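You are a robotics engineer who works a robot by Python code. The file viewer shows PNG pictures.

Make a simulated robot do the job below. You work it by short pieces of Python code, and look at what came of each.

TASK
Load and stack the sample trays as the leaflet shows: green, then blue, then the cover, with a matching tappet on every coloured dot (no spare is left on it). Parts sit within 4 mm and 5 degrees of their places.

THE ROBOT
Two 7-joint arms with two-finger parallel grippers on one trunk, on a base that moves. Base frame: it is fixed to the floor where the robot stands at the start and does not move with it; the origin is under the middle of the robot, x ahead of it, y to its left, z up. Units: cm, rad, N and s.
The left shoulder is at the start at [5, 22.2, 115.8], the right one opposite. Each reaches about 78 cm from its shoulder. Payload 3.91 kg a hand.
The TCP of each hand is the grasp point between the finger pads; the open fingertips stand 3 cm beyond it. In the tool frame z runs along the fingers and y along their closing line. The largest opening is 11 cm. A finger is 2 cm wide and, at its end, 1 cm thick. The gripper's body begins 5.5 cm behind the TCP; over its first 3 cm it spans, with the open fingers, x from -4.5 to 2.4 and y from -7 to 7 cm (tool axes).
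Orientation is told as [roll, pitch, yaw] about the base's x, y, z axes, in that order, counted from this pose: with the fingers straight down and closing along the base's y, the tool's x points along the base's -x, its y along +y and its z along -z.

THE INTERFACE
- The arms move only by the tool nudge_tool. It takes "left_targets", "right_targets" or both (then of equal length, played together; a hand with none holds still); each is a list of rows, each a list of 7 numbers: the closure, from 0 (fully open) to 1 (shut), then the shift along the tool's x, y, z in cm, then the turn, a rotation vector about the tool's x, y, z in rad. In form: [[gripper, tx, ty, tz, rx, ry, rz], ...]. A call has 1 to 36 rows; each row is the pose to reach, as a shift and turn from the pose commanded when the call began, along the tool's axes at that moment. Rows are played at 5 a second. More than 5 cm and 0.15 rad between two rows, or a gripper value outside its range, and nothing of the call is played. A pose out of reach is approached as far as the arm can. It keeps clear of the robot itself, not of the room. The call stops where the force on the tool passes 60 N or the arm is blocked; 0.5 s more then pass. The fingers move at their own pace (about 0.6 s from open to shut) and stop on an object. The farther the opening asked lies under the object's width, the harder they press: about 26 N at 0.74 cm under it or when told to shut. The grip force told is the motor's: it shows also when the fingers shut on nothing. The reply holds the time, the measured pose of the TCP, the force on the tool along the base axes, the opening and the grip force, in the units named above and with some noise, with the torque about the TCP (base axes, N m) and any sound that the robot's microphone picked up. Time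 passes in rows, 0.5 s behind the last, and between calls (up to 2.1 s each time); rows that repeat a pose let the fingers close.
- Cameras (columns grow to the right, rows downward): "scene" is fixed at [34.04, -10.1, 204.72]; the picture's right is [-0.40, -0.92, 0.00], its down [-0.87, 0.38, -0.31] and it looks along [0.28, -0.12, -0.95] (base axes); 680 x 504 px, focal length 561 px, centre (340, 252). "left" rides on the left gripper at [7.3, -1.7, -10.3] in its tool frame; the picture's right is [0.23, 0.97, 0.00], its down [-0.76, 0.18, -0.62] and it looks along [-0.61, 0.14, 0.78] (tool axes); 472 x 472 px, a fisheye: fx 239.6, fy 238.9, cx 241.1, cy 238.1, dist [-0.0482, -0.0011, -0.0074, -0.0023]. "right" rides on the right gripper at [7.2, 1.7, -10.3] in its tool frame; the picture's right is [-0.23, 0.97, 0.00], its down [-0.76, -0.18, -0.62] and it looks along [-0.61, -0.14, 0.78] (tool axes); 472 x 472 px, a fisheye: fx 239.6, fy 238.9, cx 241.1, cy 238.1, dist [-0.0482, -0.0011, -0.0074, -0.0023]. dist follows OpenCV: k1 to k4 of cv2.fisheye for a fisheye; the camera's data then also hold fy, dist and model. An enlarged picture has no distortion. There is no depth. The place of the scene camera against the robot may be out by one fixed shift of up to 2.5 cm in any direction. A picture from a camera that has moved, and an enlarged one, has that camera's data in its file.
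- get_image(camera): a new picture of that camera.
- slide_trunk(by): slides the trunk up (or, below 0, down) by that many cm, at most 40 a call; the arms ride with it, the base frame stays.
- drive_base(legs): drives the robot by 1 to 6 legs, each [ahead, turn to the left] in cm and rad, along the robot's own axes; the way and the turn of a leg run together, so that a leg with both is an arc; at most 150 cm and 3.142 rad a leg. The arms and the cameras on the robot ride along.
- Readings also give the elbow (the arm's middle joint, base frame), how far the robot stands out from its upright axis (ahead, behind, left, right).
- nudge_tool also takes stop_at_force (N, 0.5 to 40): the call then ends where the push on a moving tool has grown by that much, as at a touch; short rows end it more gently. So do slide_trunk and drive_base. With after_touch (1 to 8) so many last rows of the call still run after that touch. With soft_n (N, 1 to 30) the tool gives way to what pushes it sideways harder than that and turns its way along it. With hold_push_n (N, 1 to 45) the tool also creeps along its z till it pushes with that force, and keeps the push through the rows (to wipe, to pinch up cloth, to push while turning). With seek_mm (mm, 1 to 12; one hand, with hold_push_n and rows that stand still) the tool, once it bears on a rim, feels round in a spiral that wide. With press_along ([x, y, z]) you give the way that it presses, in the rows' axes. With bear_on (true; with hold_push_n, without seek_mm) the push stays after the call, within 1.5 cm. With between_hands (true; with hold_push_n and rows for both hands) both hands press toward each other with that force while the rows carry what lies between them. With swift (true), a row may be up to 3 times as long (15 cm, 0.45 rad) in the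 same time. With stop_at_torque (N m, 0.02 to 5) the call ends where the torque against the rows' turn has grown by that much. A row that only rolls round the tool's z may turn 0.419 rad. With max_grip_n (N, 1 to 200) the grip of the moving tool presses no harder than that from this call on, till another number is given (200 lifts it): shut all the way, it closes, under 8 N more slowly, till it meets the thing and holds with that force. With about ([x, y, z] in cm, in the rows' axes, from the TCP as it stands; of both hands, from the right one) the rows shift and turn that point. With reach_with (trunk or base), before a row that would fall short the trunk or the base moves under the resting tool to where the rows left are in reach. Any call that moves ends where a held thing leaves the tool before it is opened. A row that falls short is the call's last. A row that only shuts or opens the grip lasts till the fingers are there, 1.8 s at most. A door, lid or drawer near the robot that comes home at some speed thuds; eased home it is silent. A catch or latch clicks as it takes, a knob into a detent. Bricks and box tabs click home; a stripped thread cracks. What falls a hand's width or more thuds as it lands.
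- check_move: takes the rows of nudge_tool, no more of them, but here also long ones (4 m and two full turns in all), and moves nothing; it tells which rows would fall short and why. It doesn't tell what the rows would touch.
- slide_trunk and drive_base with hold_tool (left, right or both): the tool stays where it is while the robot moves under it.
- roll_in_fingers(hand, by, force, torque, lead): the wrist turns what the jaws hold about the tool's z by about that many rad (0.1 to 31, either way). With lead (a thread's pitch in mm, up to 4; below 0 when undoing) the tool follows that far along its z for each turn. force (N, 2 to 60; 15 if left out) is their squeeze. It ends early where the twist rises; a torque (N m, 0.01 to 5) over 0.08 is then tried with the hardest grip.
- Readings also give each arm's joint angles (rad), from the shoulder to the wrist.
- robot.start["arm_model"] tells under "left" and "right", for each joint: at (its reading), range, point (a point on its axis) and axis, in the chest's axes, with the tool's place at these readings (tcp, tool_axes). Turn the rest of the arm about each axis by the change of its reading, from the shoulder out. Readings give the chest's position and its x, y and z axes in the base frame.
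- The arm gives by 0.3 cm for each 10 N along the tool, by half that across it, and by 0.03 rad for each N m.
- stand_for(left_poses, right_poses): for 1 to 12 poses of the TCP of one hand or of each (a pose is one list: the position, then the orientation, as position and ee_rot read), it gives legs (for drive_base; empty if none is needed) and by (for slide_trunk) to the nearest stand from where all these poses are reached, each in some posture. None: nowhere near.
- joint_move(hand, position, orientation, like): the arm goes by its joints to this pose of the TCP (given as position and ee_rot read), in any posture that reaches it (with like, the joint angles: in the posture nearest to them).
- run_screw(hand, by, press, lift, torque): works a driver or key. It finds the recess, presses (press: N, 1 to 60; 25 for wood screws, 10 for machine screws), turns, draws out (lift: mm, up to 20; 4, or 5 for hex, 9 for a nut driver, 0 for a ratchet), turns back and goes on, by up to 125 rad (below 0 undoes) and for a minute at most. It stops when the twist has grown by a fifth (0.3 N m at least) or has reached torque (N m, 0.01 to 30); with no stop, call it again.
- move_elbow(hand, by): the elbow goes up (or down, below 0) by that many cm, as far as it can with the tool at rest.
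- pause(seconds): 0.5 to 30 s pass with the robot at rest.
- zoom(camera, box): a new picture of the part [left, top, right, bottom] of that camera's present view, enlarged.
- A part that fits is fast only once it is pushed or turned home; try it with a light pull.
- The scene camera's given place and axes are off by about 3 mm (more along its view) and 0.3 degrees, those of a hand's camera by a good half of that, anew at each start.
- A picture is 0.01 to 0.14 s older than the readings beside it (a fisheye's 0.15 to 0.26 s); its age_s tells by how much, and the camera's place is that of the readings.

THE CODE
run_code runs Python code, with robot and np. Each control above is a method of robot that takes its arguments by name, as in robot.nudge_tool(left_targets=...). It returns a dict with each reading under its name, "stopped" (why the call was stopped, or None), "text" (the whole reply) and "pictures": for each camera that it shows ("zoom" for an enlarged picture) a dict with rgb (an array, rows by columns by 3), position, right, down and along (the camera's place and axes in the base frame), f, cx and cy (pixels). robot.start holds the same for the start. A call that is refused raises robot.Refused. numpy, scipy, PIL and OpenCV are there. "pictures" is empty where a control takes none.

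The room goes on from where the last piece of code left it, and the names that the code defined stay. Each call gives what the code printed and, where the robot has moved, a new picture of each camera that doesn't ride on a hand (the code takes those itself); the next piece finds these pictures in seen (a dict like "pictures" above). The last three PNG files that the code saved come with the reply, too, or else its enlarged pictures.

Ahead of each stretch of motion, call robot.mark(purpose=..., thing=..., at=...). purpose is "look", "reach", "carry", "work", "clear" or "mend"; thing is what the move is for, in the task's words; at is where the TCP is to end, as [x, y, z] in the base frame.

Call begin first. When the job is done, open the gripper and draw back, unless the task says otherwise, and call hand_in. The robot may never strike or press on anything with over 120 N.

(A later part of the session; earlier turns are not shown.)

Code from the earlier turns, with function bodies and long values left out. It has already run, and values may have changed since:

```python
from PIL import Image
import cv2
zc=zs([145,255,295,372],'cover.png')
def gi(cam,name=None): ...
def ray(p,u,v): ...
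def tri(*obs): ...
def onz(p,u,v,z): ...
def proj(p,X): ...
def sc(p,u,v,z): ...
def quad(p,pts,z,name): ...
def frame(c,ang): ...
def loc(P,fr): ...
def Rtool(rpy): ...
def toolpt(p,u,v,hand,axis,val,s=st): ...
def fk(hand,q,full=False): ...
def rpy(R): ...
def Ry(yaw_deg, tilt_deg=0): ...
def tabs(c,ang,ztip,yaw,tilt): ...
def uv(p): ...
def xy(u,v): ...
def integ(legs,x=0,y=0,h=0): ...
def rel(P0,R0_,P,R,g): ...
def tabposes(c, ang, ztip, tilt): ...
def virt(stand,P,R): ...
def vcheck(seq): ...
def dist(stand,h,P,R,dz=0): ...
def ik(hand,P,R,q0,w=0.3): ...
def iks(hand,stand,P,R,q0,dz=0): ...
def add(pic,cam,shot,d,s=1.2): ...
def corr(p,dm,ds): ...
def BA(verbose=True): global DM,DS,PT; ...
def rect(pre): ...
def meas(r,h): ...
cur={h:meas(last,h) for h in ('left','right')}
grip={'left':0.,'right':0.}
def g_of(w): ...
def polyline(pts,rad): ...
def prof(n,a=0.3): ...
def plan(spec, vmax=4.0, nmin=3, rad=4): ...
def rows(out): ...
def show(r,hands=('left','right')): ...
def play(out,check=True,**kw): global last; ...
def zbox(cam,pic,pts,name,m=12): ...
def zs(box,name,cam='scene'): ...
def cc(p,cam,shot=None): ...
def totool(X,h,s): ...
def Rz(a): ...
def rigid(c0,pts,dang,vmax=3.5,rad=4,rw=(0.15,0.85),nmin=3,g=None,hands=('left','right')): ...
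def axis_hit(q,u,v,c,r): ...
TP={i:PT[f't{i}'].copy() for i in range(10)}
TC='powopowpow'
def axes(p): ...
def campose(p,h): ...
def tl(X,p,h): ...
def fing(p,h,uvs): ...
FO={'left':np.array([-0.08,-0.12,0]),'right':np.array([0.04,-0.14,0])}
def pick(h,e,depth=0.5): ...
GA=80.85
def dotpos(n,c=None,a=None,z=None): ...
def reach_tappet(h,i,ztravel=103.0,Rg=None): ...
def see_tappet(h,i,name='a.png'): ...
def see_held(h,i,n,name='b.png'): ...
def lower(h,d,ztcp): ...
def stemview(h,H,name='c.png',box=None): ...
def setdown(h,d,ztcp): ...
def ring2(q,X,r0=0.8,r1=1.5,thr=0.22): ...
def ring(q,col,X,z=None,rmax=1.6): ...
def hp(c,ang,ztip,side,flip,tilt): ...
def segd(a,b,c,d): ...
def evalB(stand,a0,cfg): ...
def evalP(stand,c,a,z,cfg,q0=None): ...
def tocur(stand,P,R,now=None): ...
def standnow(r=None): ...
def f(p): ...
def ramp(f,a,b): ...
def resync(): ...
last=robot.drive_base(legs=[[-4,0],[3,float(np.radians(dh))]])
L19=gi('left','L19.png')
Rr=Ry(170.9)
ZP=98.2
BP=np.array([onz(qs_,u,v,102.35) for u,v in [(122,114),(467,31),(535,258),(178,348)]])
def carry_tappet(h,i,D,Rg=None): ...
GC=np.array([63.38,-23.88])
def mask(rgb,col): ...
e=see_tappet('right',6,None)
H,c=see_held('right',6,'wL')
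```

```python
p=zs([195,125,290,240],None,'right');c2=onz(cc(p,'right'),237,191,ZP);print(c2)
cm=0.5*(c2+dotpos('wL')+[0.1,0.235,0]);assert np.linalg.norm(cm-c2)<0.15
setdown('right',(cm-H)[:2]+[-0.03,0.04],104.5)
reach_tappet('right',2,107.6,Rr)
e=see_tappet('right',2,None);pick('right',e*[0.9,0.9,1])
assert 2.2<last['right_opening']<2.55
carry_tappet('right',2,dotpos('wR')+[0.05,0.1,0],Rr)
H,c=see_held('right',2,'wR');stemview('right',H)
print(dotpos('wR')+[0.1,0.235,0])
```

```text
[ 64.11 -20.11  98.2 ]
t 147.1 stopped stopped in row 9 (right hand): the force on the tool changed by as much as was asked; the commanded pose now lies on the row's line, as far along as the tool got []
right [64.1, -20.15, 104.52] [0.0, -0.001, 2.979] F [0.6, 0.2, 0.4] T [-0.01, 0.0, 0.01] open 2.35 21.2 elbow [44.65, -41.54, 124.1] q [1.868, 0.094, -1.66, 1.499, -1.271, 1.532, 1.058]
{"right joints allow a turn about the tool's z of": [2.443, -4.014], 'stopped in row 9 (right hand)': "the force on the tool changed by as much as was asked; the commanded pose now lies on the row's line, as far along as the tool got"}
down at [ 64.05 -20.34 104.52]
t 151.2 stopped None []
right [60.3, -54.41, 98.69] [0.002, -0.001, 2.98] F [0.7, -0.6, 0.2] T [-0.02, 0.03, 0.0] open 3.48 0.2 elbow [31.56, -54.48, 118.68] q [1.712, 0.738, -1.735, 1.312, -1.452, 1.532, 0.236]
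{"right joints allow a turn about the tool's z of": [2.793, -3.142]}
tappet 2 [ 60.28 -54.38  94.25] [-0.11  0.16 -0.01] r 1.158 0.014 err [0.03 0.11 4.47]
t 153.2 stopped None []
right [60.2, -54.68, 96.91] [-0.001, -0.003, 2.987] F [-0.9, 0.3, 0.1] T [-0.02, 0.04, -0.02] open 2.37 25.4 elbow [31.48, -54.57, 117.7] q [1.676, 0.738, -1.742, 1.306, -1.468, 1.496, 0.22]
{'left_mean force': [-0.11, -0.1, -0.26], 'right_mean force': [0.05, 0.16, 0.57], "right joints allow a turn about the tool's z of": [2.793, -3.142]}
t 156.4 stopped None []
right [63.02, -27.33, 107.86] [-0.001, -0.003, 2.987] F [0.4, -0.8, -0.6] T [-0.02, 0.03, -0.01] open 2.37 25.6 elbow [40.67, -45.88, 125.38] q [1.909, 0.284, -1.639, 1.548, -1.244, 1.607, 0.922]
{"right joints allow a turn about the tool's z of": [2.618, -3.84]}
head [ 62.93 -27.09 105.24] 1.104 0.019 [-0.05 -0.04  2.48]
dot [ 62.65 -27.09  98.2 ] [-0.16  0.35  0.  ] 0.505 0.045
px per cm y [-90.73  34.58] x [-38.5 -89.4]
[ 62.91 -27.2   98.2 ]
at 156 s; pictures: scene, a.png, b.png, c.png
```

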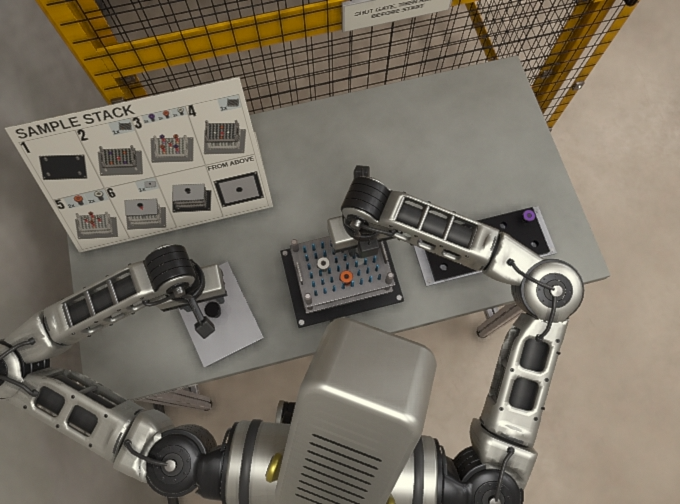

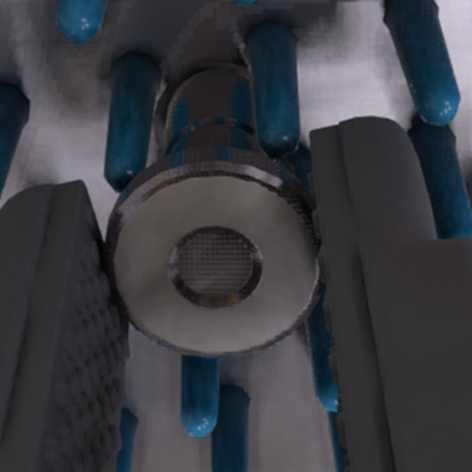

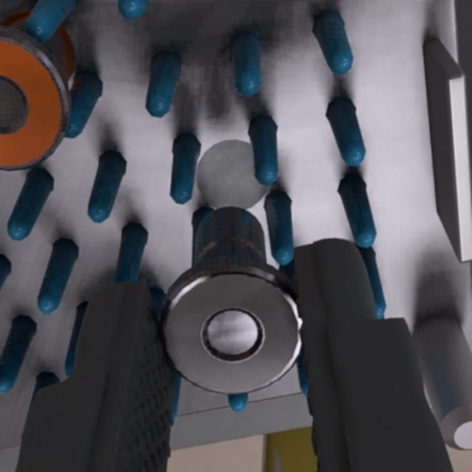

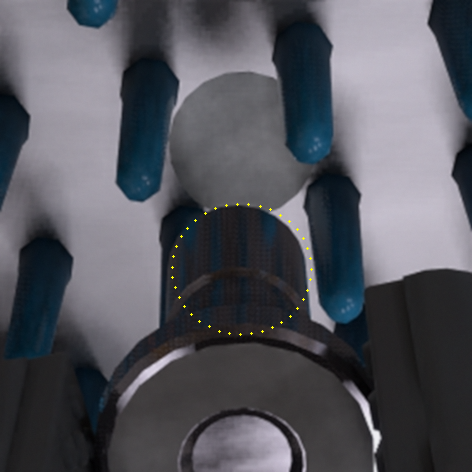

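```python
p=zs([195,125,290,240],None,'right');c2=onz(cc(p,'right'),232,175,ZP);print(c2)
cm=0.5*(c2+dotpos('wR')+[0.1,0.235,0]);assert np.linalg.norm(cm-c2)<0.15
setdown('right',(cm-H)[:2]+[0.02,0.0],104.5)
L24=zs([160,58,322,240],'b.png','left')
L24k=zs([210,130,272,192],'c.png','left')
```

```text
[ 63.01 -27.11  98.2 ]
t 158.8 stopped stopped in row 9 (right hand): the force on the tool changed by as much as was asked; the commanded pose now lies on the row's line, as far along as the tool got []
right [62.99, -27.33, 104.63] [-0.001, -0.003, 2.987] F [0.0, 0.3, -0.1] T [-0.02, 0.01, 0.0] open 2.37 26.2 elbow [41.26, -46.1, 123.44] q [1.859, 0.293, -1.672, 1.585, -1.295, 1.552, 0.937]
{"right joints allow a turn about the tool's z of": [2.618, -3.84], 'stopped in row 9 (right hand)': "the force on the tool changed by as much as was asked; the commanded pose now lies on the row's line, as far along as the tool got"}
down at [ 62.87 -27.44 104.63]
at 159 s; pictures: scene, a.png, b.png, c.png
```

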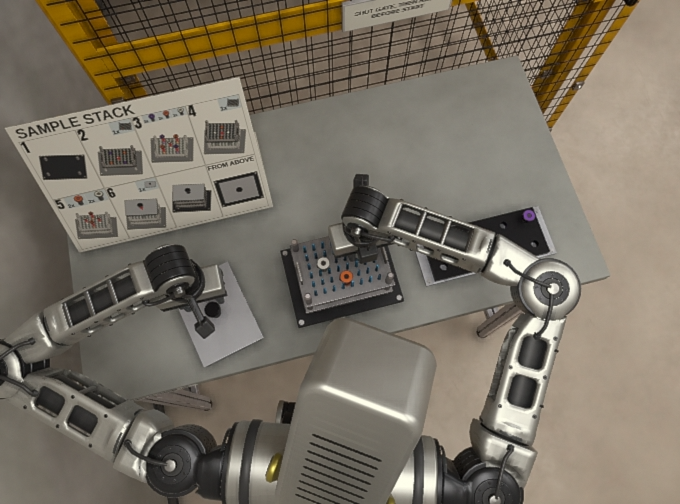

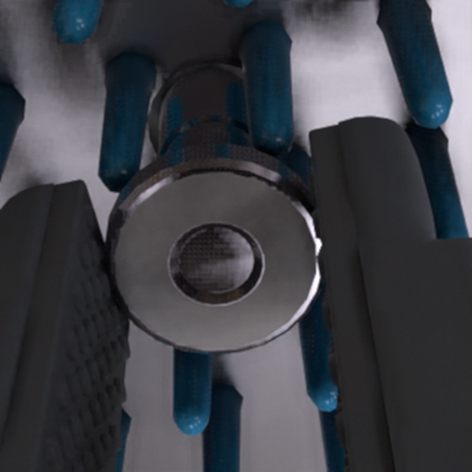

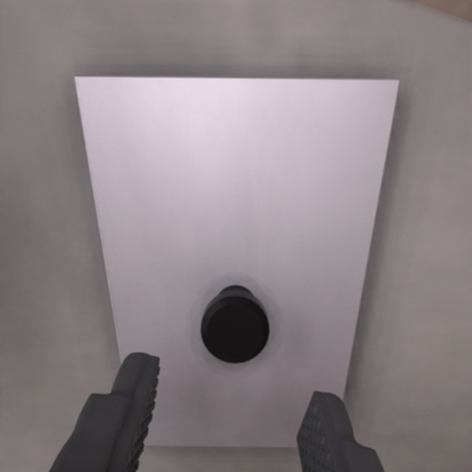

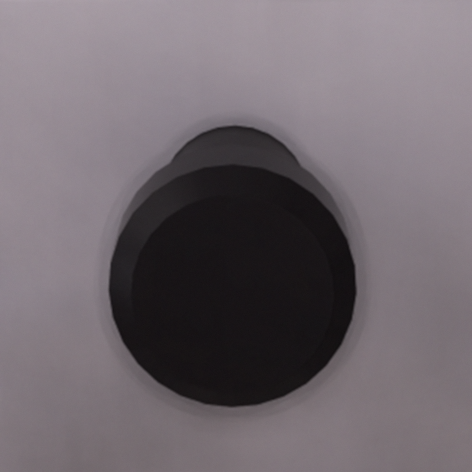

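```python
q=cc(L24,'left');a,b=onz(q,398,80,91.15),onz(q,75,76,91.15);print(a,b,np.linalg.norm(a-b),np.degrees(np.arctan2(*(a-b)[1::-1])))
K=onz(cc(L24k,'left'),232,296,94.34);e=tl(K,L24k,'left')-FO['left'];print(K,e,tri((cc(L24k,'left'),232,296),(cc(zc,'scene'),306,234)))
PL,RL=cur['left'];tgt=PL+RL@np.array([e[0],e[1],e[2]-3+1.8]);print(tgt)
P,R=cur['right']
oR=plan({'right':dict(pts=[[P[0],P[1],109],np.r_[xy(64,-40),110]],R=R,g=g_of(3.5),gw=(0,0.01),rad=2.5)},vmax=3.6)['right']
oR=[(P,R,g_of(3.0)),(P,R,g_of(3.5))]+oR
oL=plan({'left':dict(pts=[tgt+[0,0,4],tgt],R=Ry(-9.1),g=g_of(4.6),rad=2)},vmax=3.6,nmin=len(oR))['left']
robot.mark(purpose='reach',thing='cover',at=[float(a) for a in tgt])
play({'left':oL,'right':oR});print(uv(last['left_elbow']))
zs25=zs([275,215,415,332],'a.png')
L25k=zs([185,150,300,265],'c.png','left')
```

```text
[56.96  8.61 91.15] [57.78 -4.23 91.15] 12.861045954518906 93.65352257369818
[66.5   2.8  94.34] [-0.41  0.16 10.11] (array([65.85,  2.7 , 95.79]), [0.1, 0.1])
[66.49  2.96 95.57]
t 161.6 stopped None []
left [66.39, 3.02, 95.52] [-0.005, -0.002, -0.157] F [-0.4, 0.2, -0.1] T [0.01, -0.01, 0.0] open 4.68 0.0 elbow [62.87, 31.87, 114.35] q [1.466, 1.286, -1.499, 2.316, -1.613, 1.564, -1.778]
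right [56.84, -49.74, 110.12] [-0.001, -0.003, 2.987] F [-0.7, -0.7, 0.3] T [-0.01, -0.01, 0.03] open 3.53 0.0 elbow [28.76, -54.51, 123.46] q [1.934, 0.791, -1.662, 1.51, -1.321, 1.754, 0.393]
{"left joints allow a turn about the tool's z of": [1.222, -4.712], "right joints allow a turn about the tool's z of": [2.618, -3.316]}
[57.04 41.41]
at 162 s; pictures: scene, a.png, c.png
```

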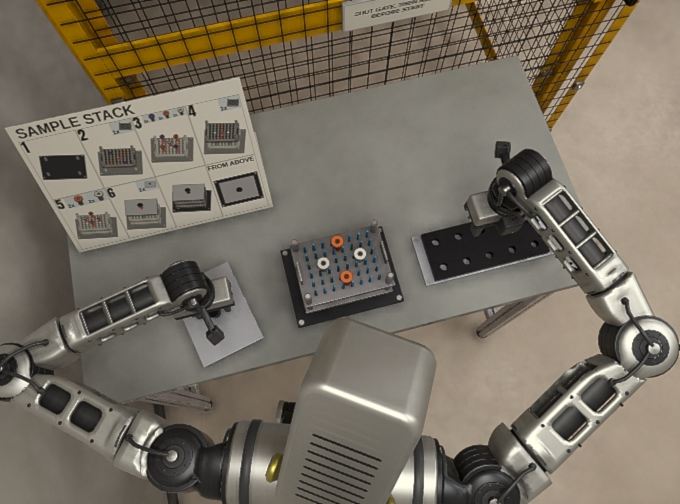

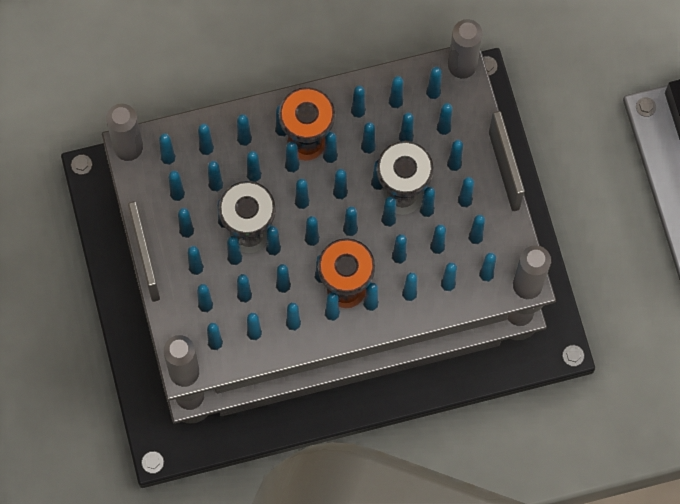

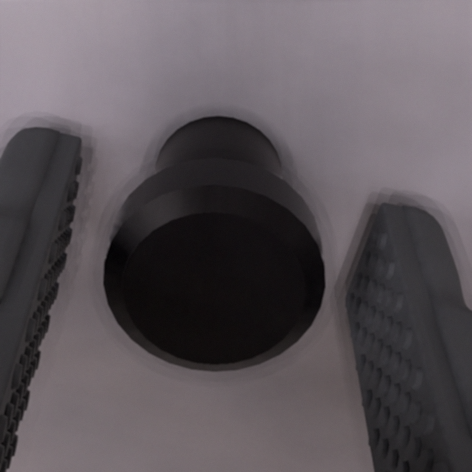

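```python
qs_=cc(zs25,'scene')
for n,(u,v) in dict(oF=(307,113),oN=(346,264),wL=(246,207),wR=(405,166)).items(): print(n,onz(qs_,u,v,102.0)-dotpos(n))
K2,er=tri((cc(L24k,'left'),232,296),(cc(L25k,'left'),214,286),(cc(L19,'left'),402,198));print(K2,er,tl(K2,L25k,'left')-FO['left'])
for z in (94.1,94.3,94.5):
    q=cc(L25k,'left');W=np.array([onz(q,u,v,z) for u,v in [(122,285),(305,288),(214,212),(213,362)]]);print(z,W[0,1]-W[1,1],W[2,0]-W[3,0],tl(np.r_[W[2:,0].mean(),W[:2,1].mean(),z],L25k,'left')-FO['left'])
    q=cc(L24k,'left');W=np.array([onz(q,u,v,z) for u,v in [(132,296),(333,296),(232,195),(232,398)]]);print('   far',W[0,1]-W[1,1],W[2,0]-W[3,0],W[2:,0].mean())
```

```text
oF [ 0.03 -0.06  3.8 ]
oN [0.08 0.   3.8 ]
wL [ 0.07 -0.    3.8 ]
wR [ 0.17 -0.06  3.8 ]
[66.33  2.85 94.43] [0.13, 0.13, 0.24] [ 0.21 -0.2   1.01]
94.1 -2.747130172453808 -2.7032884903715484 [-0.23 -0.06  1.35]
   far -2.668176291218064 -2.768017166518163 66.65285433249898
94.3 -2.6990975691880252 -2.6560224434717696 [-0.1  -0.08  1.15]
   far -2.64210548980907 -2.7409708180131958 66.57499875898264
94.5 -2.6510649659222425 -2.608756396572005 [ 0.03 -0.11  0.95]
   far -2.616034688400075 -2.7139244695082283 66.49714318546634
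at 162 s; pictures: none, as the robot has not moved
```

```python
P,R=cur['left']
robot.mark(purpose='reach',thing='cover',at=[float(a) for a in P])
play({'left':[(P+R@np.array([0.03,-0.1,0]),R,1.0)]*3},check=False)
assert 2.5<last['left_opening']<3.5
Lc0=zs([120,20,350,260],None,'left');zc0=campose(Lc0,'left')[0][2];print(zc0)
c0=np.r_[cur['left'][0][:2],0];c1=np.r_[BP.mean(0)[:2],0]
out=rigid(c0,[c0+[0,0,14.8],c1+[0,0,14.8],c1+[0,0,13.4]],77.2,vmax=3.0,rad=[5,1.3],rw=(0.15,0.92),hands=('left',))
for a in out['left']: print(a[0],round(np.degrees(rpy(a[1])[2])))
robot.mark(purpose='carry',thing='cover',at=[float(c1[0]),float(c1[1]),107.2])
play(out);print(uv(last['left_elbow']))
zs26=zs([270,200,420,332],'a.png')
L26=gi('left','L26.png');R26=gi('right','R26.png')
```

```text
t 162.3 stopped None []
left [66.53, 2.89, 95.51] [-0.005, -0.002, -0.157] F [-0.3, 0.0, 1.3] T [0.05, -0.11, -0.04] open 3.11 26.1 elbow [63.05, 31.35, 114.62] q [1.466, 1.285, -1.499, 2.316, -1.613, 1.564, -1.775]
{'left_mean force': [-0.28, -0.27, 0.43], 'right_mean force': [0.4, -0.05, 0.04], "left joints allow a turn about the tool's z of": [1.222, -4.712]}
95.4436349293538
[66.46  2.89 95.95] -9
[66.46  2.89 96.67] -9
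[66.46  2.89 97.71] -9
[66.46  2.89 99.05] -9
[ 66.46   2.89 100.69] -9
[ 66.46   2.89 102.65] -8
[ 66.46   2.89 104.86] -4
[ 66.44   2.71 107.06] 1
[ 66.33   1.71 109.  ] 6
[ 66.12  -0.17 110.08] 12
[ 65.87  -2.34 110.33] 19
[ 65.62  -4.54 110.33] 25
[ 65.37  -6.74 110.33] 32
[ 65.12  -8.94 110.33] 39
[ 64.87 -11.13 110.33] 45
[ 64.62 -13.33 110.33] 51
[ 64.37 -15.53 110.33] 57
[ 64.12 -17.73 110.33] 62
[ 63.9  -19.67 110.33] 65
[ 63.72 -21.3  110.33] 68
[ 63.57 -22.64 110.33] 68
[ 63.46 -23.58 110.  ] 68
[ 63.43 -23.87 109.35] 68
[ 63.42 -23.89 108.93] 68
t 167.5 stopped None []
left [63.38, -24.01, 108.83] [0.002, -0.003, 1.188] F [-0.4, 0.6, -2.4] T [-0.01, -0.02, 0.0] open 3.11 26.0 elbow [68.41, 3.87, 123.63] q [1.85, 0.272, -1.518, 1.567, -1.3, 1.7, -0.141]
{"left joints allow a turn about the tool's z of": [2.793, -3.665]}
[66.94 14.64]
at 168 s; pictures: scene, a.png, L26.png, R26.png
```

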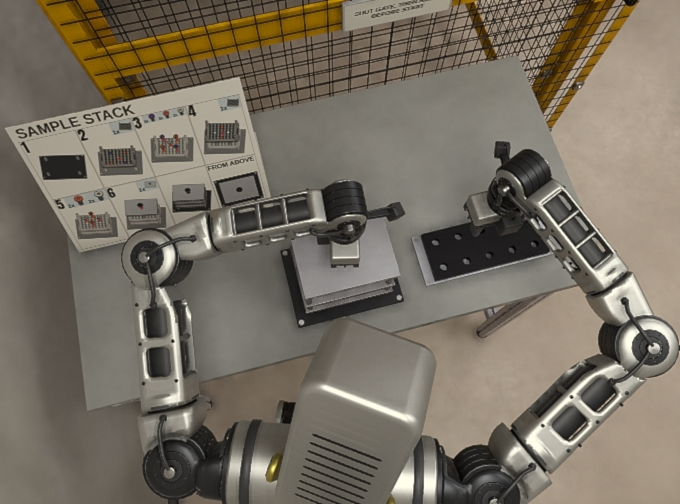

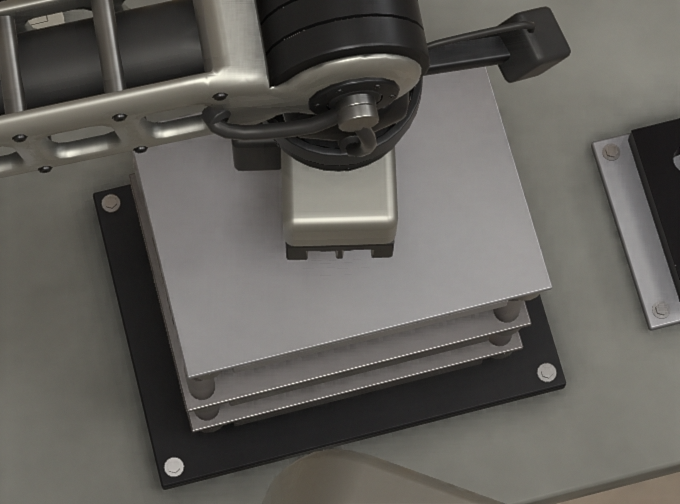

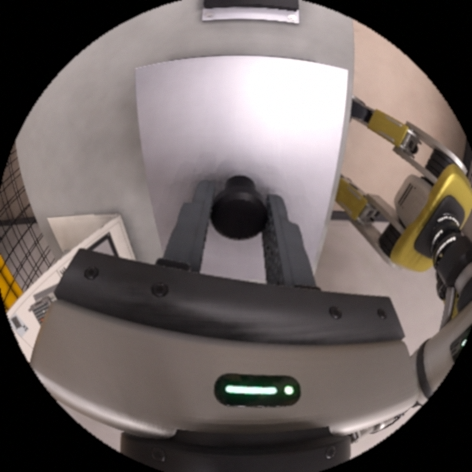

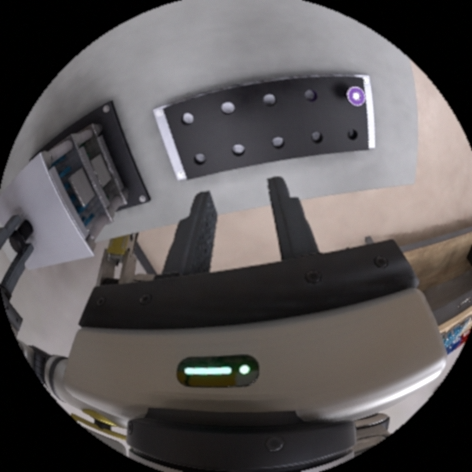

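```python
R26a=zs([25,110,135,265],'b.png','right')
L26a=zs([122,50,200,100],None,'left');L26b=zs([310,50,370,100],None,'left')
Image.fromarray(np.hstack([L26a['rgb'],L26b['rgb']])).save('c.png')
zs26b=zs([290,255,410,325],'a.png')
```

```text
at 168 s; pictures: b.png, c.png, a.png
```

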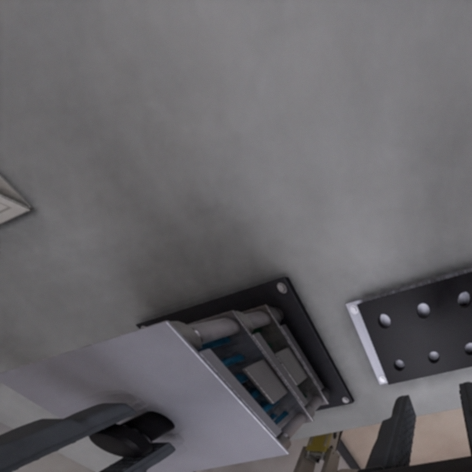

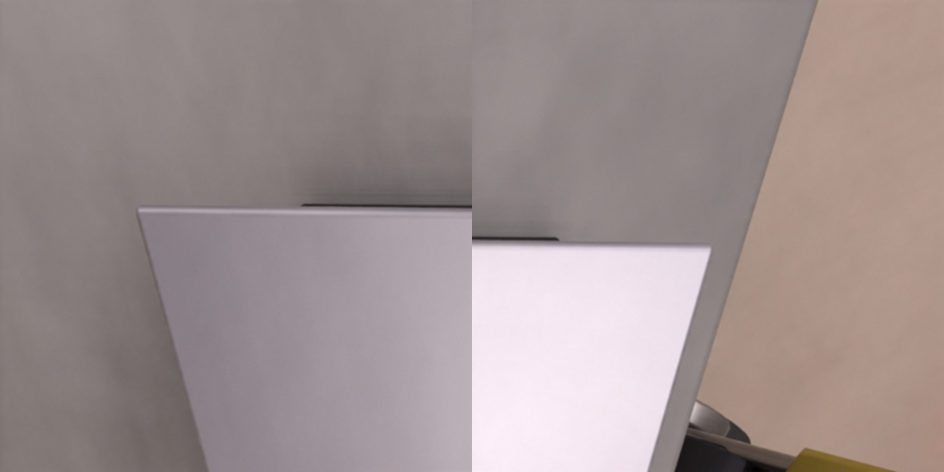

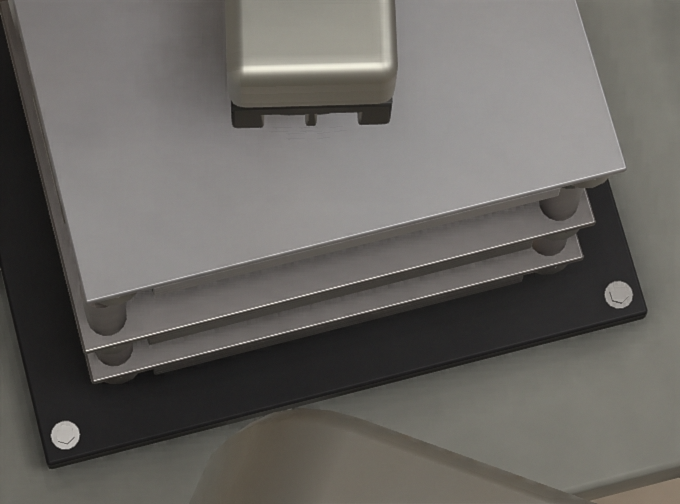

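```python
qa=cc(zs26b,'scene');qb=cc(zs26,'scene');qr=cc(R26a,'right')
cNR,e1=tri((qa,626,168),(cc(L26b,'left'),711-472,247),(qr,287,453));cFR,e2=tri((qb,485,68),(cc(L26a,'left'),139,211),(qr,166,321))
print(cNR,e1,cFR,e2)
bNR=onz(qa,594,222,98.2);bNL=onz(qa,85,351,98.2);bFR=onz(cc(zs25,'scene'),481,50,98.2)
_,e1_,e2_=frame(GC,GA);bFR=bNR+np.r_[13*e2_,0]
for z in (104.4,104.55,104.7):
    a,b,c_=onz(qa,626,168,z),onz(qa,86,302,z),onz(qb,485,68,z)
    print(z,'NR',a-bNR,'NL',b-bNL,'FR',c_-bFR,'len',np.linalg.norm(a-b),np.linalg.norm(bNR-bNL),np.linalg.norm(a-c_))
# same corners at the pick, in the hand camera: has the cover tipped in the grip?
for nm,pp,uvs in (('now',L26,[(136,68),(349,69)]),):
    print([tl(onz(cc(x,'left'),u,v,104.5),x,'left') for x,u,v in ((L26a,139,211),(L26b,239,247))])
Lc1=zs([120,20,350,260],None,'left')
Image.fromarray(np.hstack([Lc0['rgb'],Lc1['rgb']])).save('c.png')
Image.fromarray((Lc0['rgb']//2+Lc1['rgb']//2)).resize((944,944)).save('b.png')
```

```text
[ 55.7  -32.12 104.59] [0.18, 0.14, 0.13] [ 67.95 -34.12 104.47] [0.87, 0.52, 0.36]
104.4 NR [-0.01 -0.48  6.2 ] NL [ 0.06 -0.44  6.2 ] FR [-1.35 -0.21  6.2 ] len 17.923649645225368 17.87093855684635 11.640859011296952
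104.55 NR [-0.05 -0.44  6.35] NL [ 0.03 -0.43  6.35] FR [-1.4  -0.18  6.35] len 17.896488775494323 17.87093855684635 11.62321886202928
104.7 NR [-0.08 -0.41  6.5 ] NL [-0.01 -0.42  6.5 ] FR [-1.45 -0.14  6.5 ] len 17.869327905763274 17.87093855684635 11.605578712761604
[array([ 7.43, -8.32,  4.26]), array([10.29,  4.21,  4.26])]
at 168 s; pictures: c.png, b.png
```

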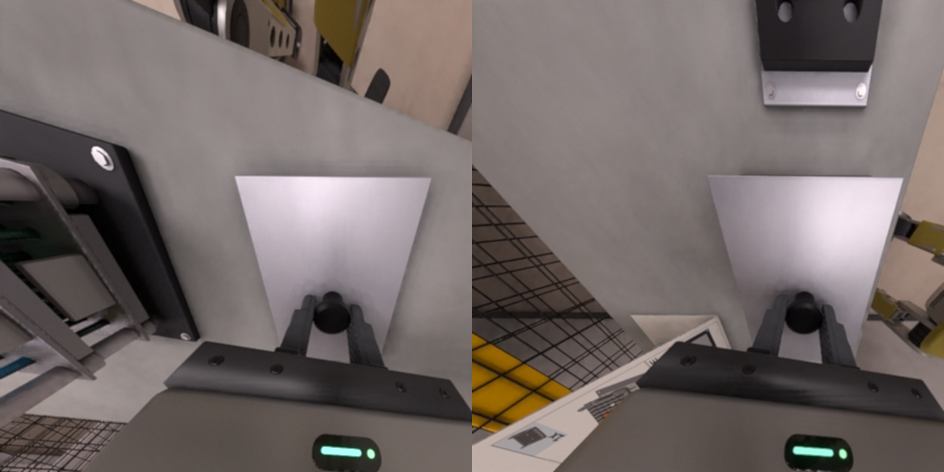

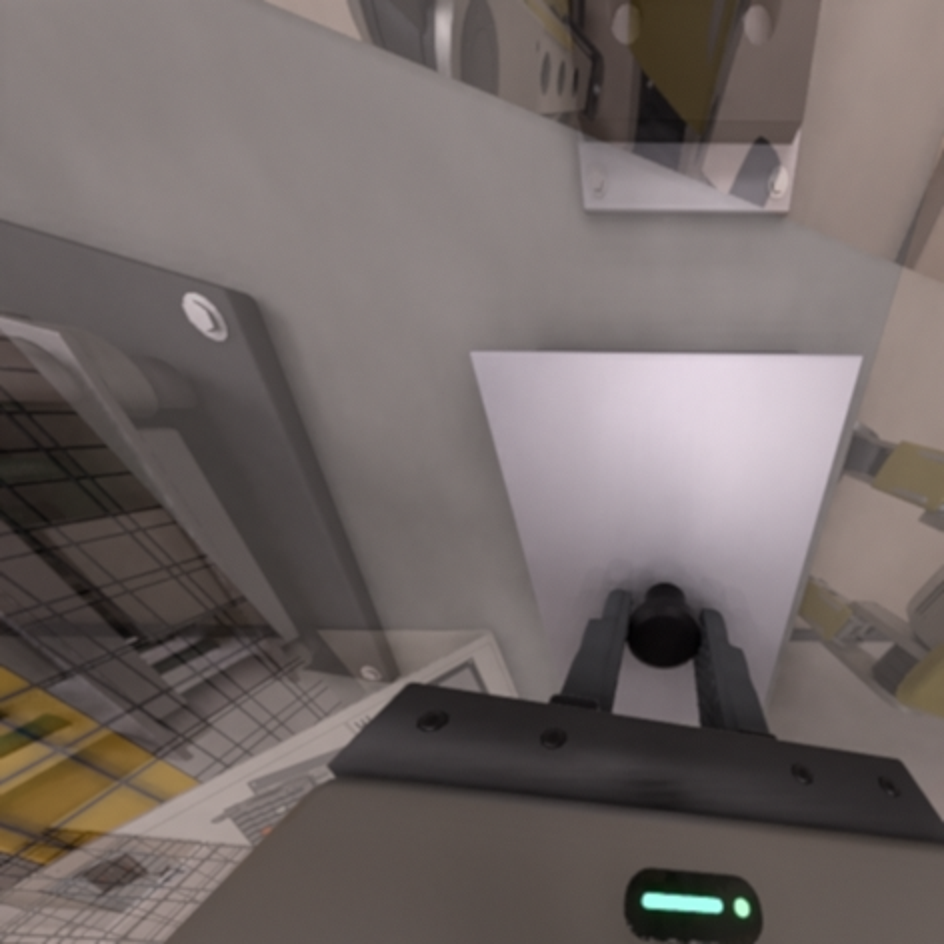

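```python
P,R=cur['left'];R2=Rz(0.25)@R
robot.mark(purpose='carry',thing='cover',at=[float(P[0]),float(P[1]+0.45),107.2])
play({'left':[(P+[0,0.3,-0.15],R2,1.0),(P+[0,0.45,-0.5],R2,1.0)]})
zs27=zs([290,255,410,325],'a.png');print(campose(gi('left'),'left')[0],campose(L26,'left')[0])
```

```text
t 168.3 stopped None []
left [63.36, -23.46, 108.43] [0.0, -0.002, 1.197] F [-0.2, -0.4, -3.4] T [-0.02, 0.01, 0.01] open 3.11 25.9 elbow [68.71, 4.32, 123.51] q [1.843, 0.291, -1.522, 1.597, -1.306, 1.691, -0.124]
{"left joints allow a turn about the tool's z of": [2.793, -3.665]}
[ 63.3  -23.58 108.38] [ 63.55 -24.23 108.78]
at 168 s; pictures: scene, a.png
```

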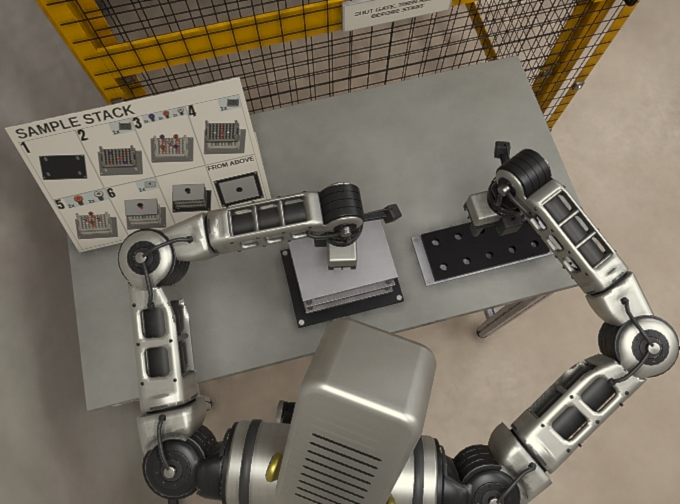

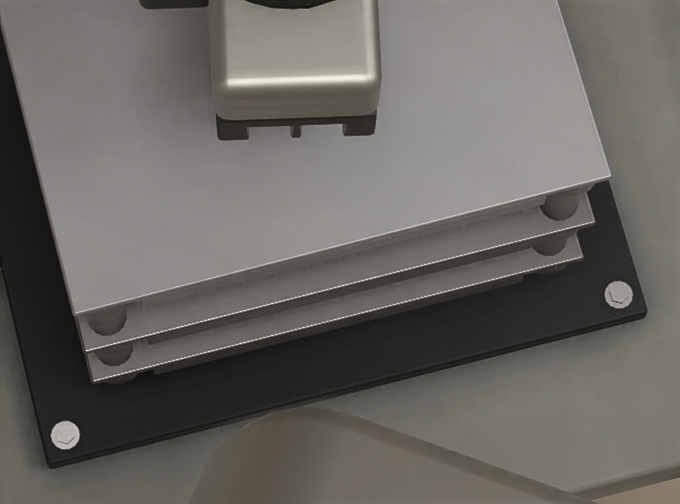

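```python
qa=cc(zs27,'scene');a,b=onz(qa,611,177,104.08)-bNR,onz(qa,75,314,104.08)-bNL;print(a,b)
d=-0.5*(a+b)[:2];assert np.linalg.norm(d)<0.3
P,R=cur['left']
r=play({'left':[(P+np.r_[d*0.8,-dz],R,1.0) for dz in (0.25,0.55,0.85,1.1,1.3,1.5,1.7,1.9)]},stop_at_force=7)
zs28=zs([290,255,410,325],'a.png');print(campose(gi('left'),'left')[0],zc0)
R28=zs([45,115,125,255],'b.png','right')
```

```text
[-0.03  0.03  5.88] [-0.08  0.02  5.88]
t 170.2 stopped stopped in row 7 (left hand): the force on the tool changed by as much as was asked; the commanded pose now lies on the row's line, as far along as the tool got []
left [63.49, -23.48, 107.29] [-0.003, -0.004, 1.197] F [-0.5, 0.7, -2.4] T [-0.03, -0.01, -0.01] open 3.11 26.0 elbow [68.81, 4.76, 122.82] q [1.826, 0.295, -1.534, 1.611, -1.326, 1.674, -0.119]
{"left joints allow a turn about the tool's z of": [2.793, -3.665], 'stopped in row 7 (left hand)': "the force on the tool changed by as much as was asked; the commanded pose now lies on the row's line, as far along as the tool got"}
[ 63.52 -23.58 107.32] 95.4436349293538
at 170 s; pictures: scene, a.png, b.png
```

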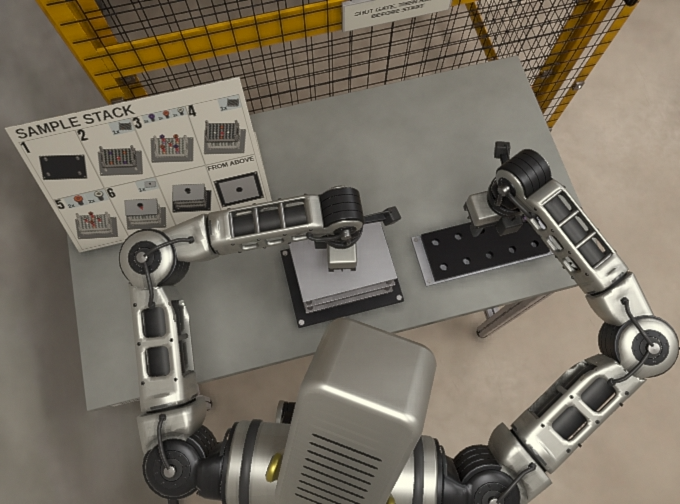

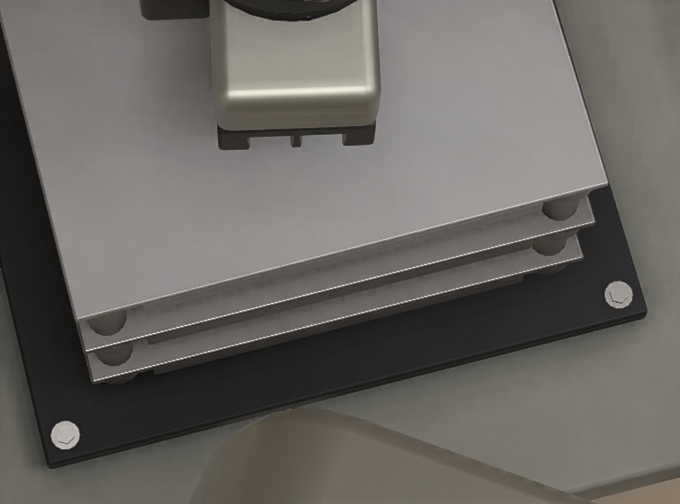

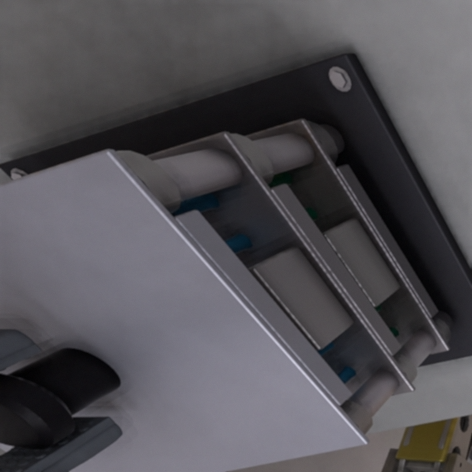

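```python
P,R=cur['left'];PR,RR=cur['right']
end=np.r_[xy(59,4),116]
grip['left']=g_of(4.8)
oL=plan({'left':dict(pts=[[P[0],P[1],114],end],R=R,g=0.0,gw=(0.15,0.7),rad=3)},vmax=3.6)['left']
oL=[(P-[0,0,0.15],R,1.0),(P-[0,0,0.15],R,g_of(3.6)),(P-[0,0,0.1],R,g_of(4.8))]+oL
oR=plan({'right':dict(pts=[np.r_[xy(59,-40),115]],R=RR,g=0.0)},nmin=len(oL))['right']
qq,e,m,el=iks('left',standnow(),end,R,last['left_joint angles']);print(uv(np.array(last['chest axes']).T@el+last['chest position']),m)
robot.mark(purpose='clear',thing='cover',at=[float(a) for a in end])
play({'left':oL,'right':oR});print(uv(last['left_elbow']))
zs29=zs([270,200,420,332],'a.png')
R29=gi('right','R29.png');L29=gi('left','L29.png')
```

```text
[60.42 32.38] 0.3117937271933715
t 173.1 stopped None []
left [58.68, -5.36, 115.91] [-0.001, 0.001, 1.198] F [0.7, 0.6, 0.7] T [0.0, 0.03, 0.03] open 10.99 0.0 elbow [66.95, 21.02, 126.37] q [2.07, 0.815, -1.368, 2.14, -0.958, 1.833, -0.009]
right [51.91, -48.8, 115.0] [-0.001, -0.005, 2.987] F [-0.5, 0.3, -0.1] T [0.0, -0.02, -0.04] open 10.81 0.1 elbow [25.48, -55.22, 124.51] q [2.042, 0.89, -1.604, 1.634, -1.241, 1.883, 0.454]
{"left joints allow a turn about the tool's z of": [2.967, -3.491], "right joints allow a turn about the tool's z of": [2.618, -3.491]}
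[62.78 31.34]
at 173 s; pictures: scene, a.png, R29.png, L29.png
```

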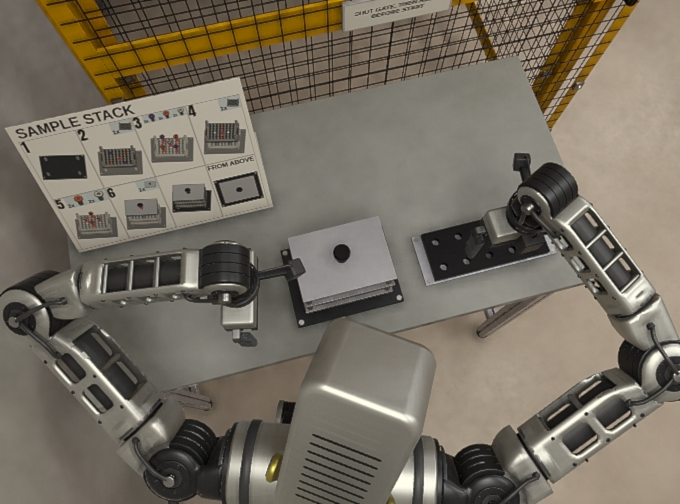

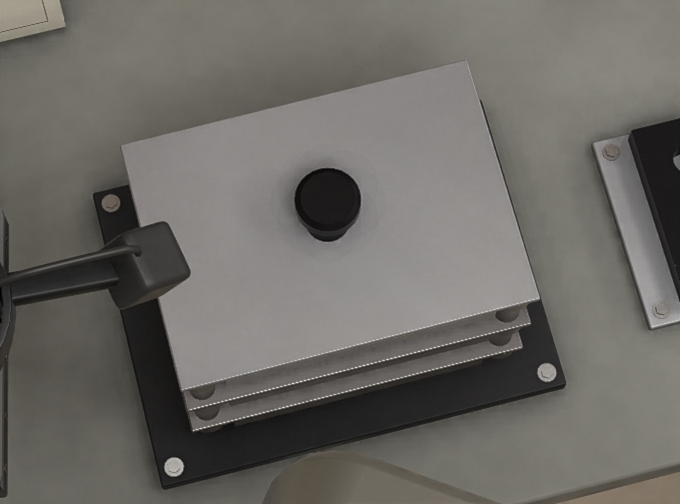

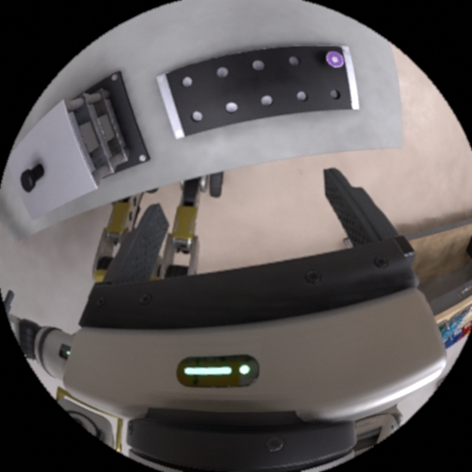

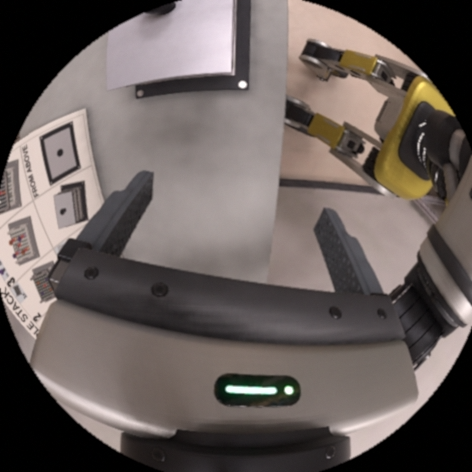

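```python
q=cc(zs29,'scene');C=np.array([onz(q,u,v,102.85) for u,v in [(122,145),(467,61),(540,299),(182,390)]])
ax=C[0]-C[1]+C[3]-C[2];print('centre off',C.mean(0)[:2]-np.mean([PT['p'+k][:2] for k in ('FL','FR','NR','NL')],0),'angle',np.degrees(np.arctan2(ax[1],ax[0])),[round(np.linalg.norm(C[i]-C[(i+1)%4]),2) for i in range(4)])
for a,b in (((467,61),(cc(R29,'right'),64,100)),((540,299),(cc(R29,'right'),98,188)),((122,145),(cc(L29,'left'),106,89)),((182,390),(cc(L29,'left'),231,73))): print(tri((q,*a),b))
zs([45,70,155,195],'b.png','right')
zs([290,270,410,325],'a.png')
```

```text
centre off [-0.13 -0.01] angle 81.1340205161036 [np.float64(17.84), np.float64(12.85), np.float64(17.9), np.float64(12.86)]
(array([ 68.29, -33.68, 102.79]), [0.0, 0.0])
(array([ 55.69, -31.7 , 102.81]), [0.12, 0.12])
(array([ 70.43, -15.93, 104.52]), [0.03, 0.03])
(array([ 58.64, -14.  , 101.45]), [0.09, 0.09])
at 173 s; pictures: b.png, a.png
```

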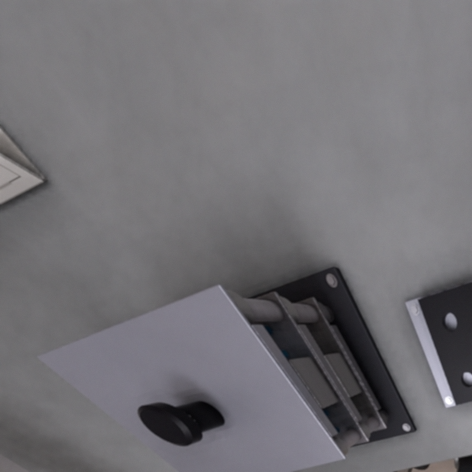

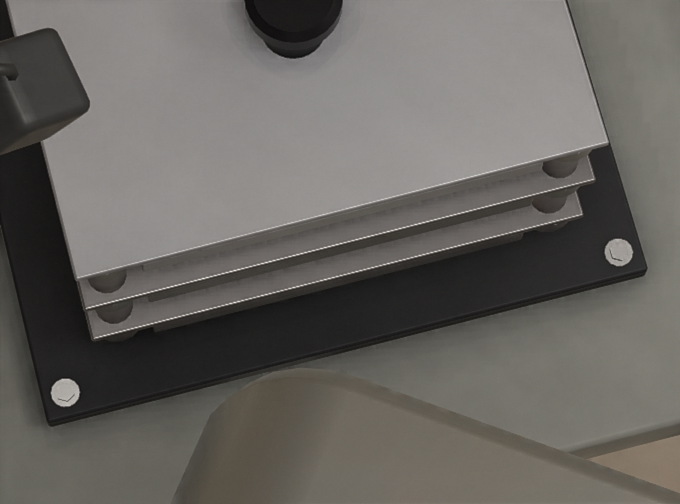

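```python
p=zs([45,70,155,195],None,'right');qr=cc(p,'right')
for a,b in (((122,145),(39,357)),((467,61),(219,285)),((540,299),(346,458))): print(tri((q,*a),(qr,*b)))
```

```text
(array([ 71.13, -16.06, 102.82]), [0.09, 0.09])
(array([ 68.35, -33.67, 102.92]), [0.1, 0.1])
(array([ 55.69, -31.7 , 102.83]), [0.12, 0.12])
at 173 s; pictures: 368_zoom.png
```

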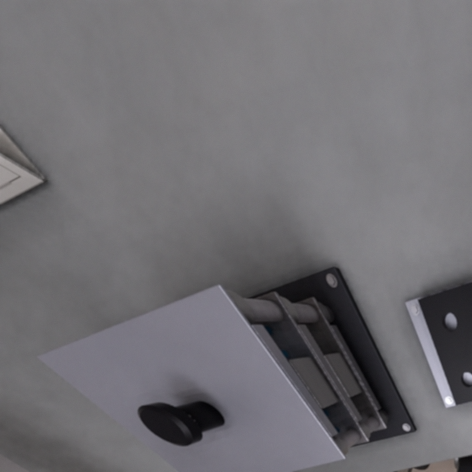

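Request:
hand_in()

```text
Handed in.
```

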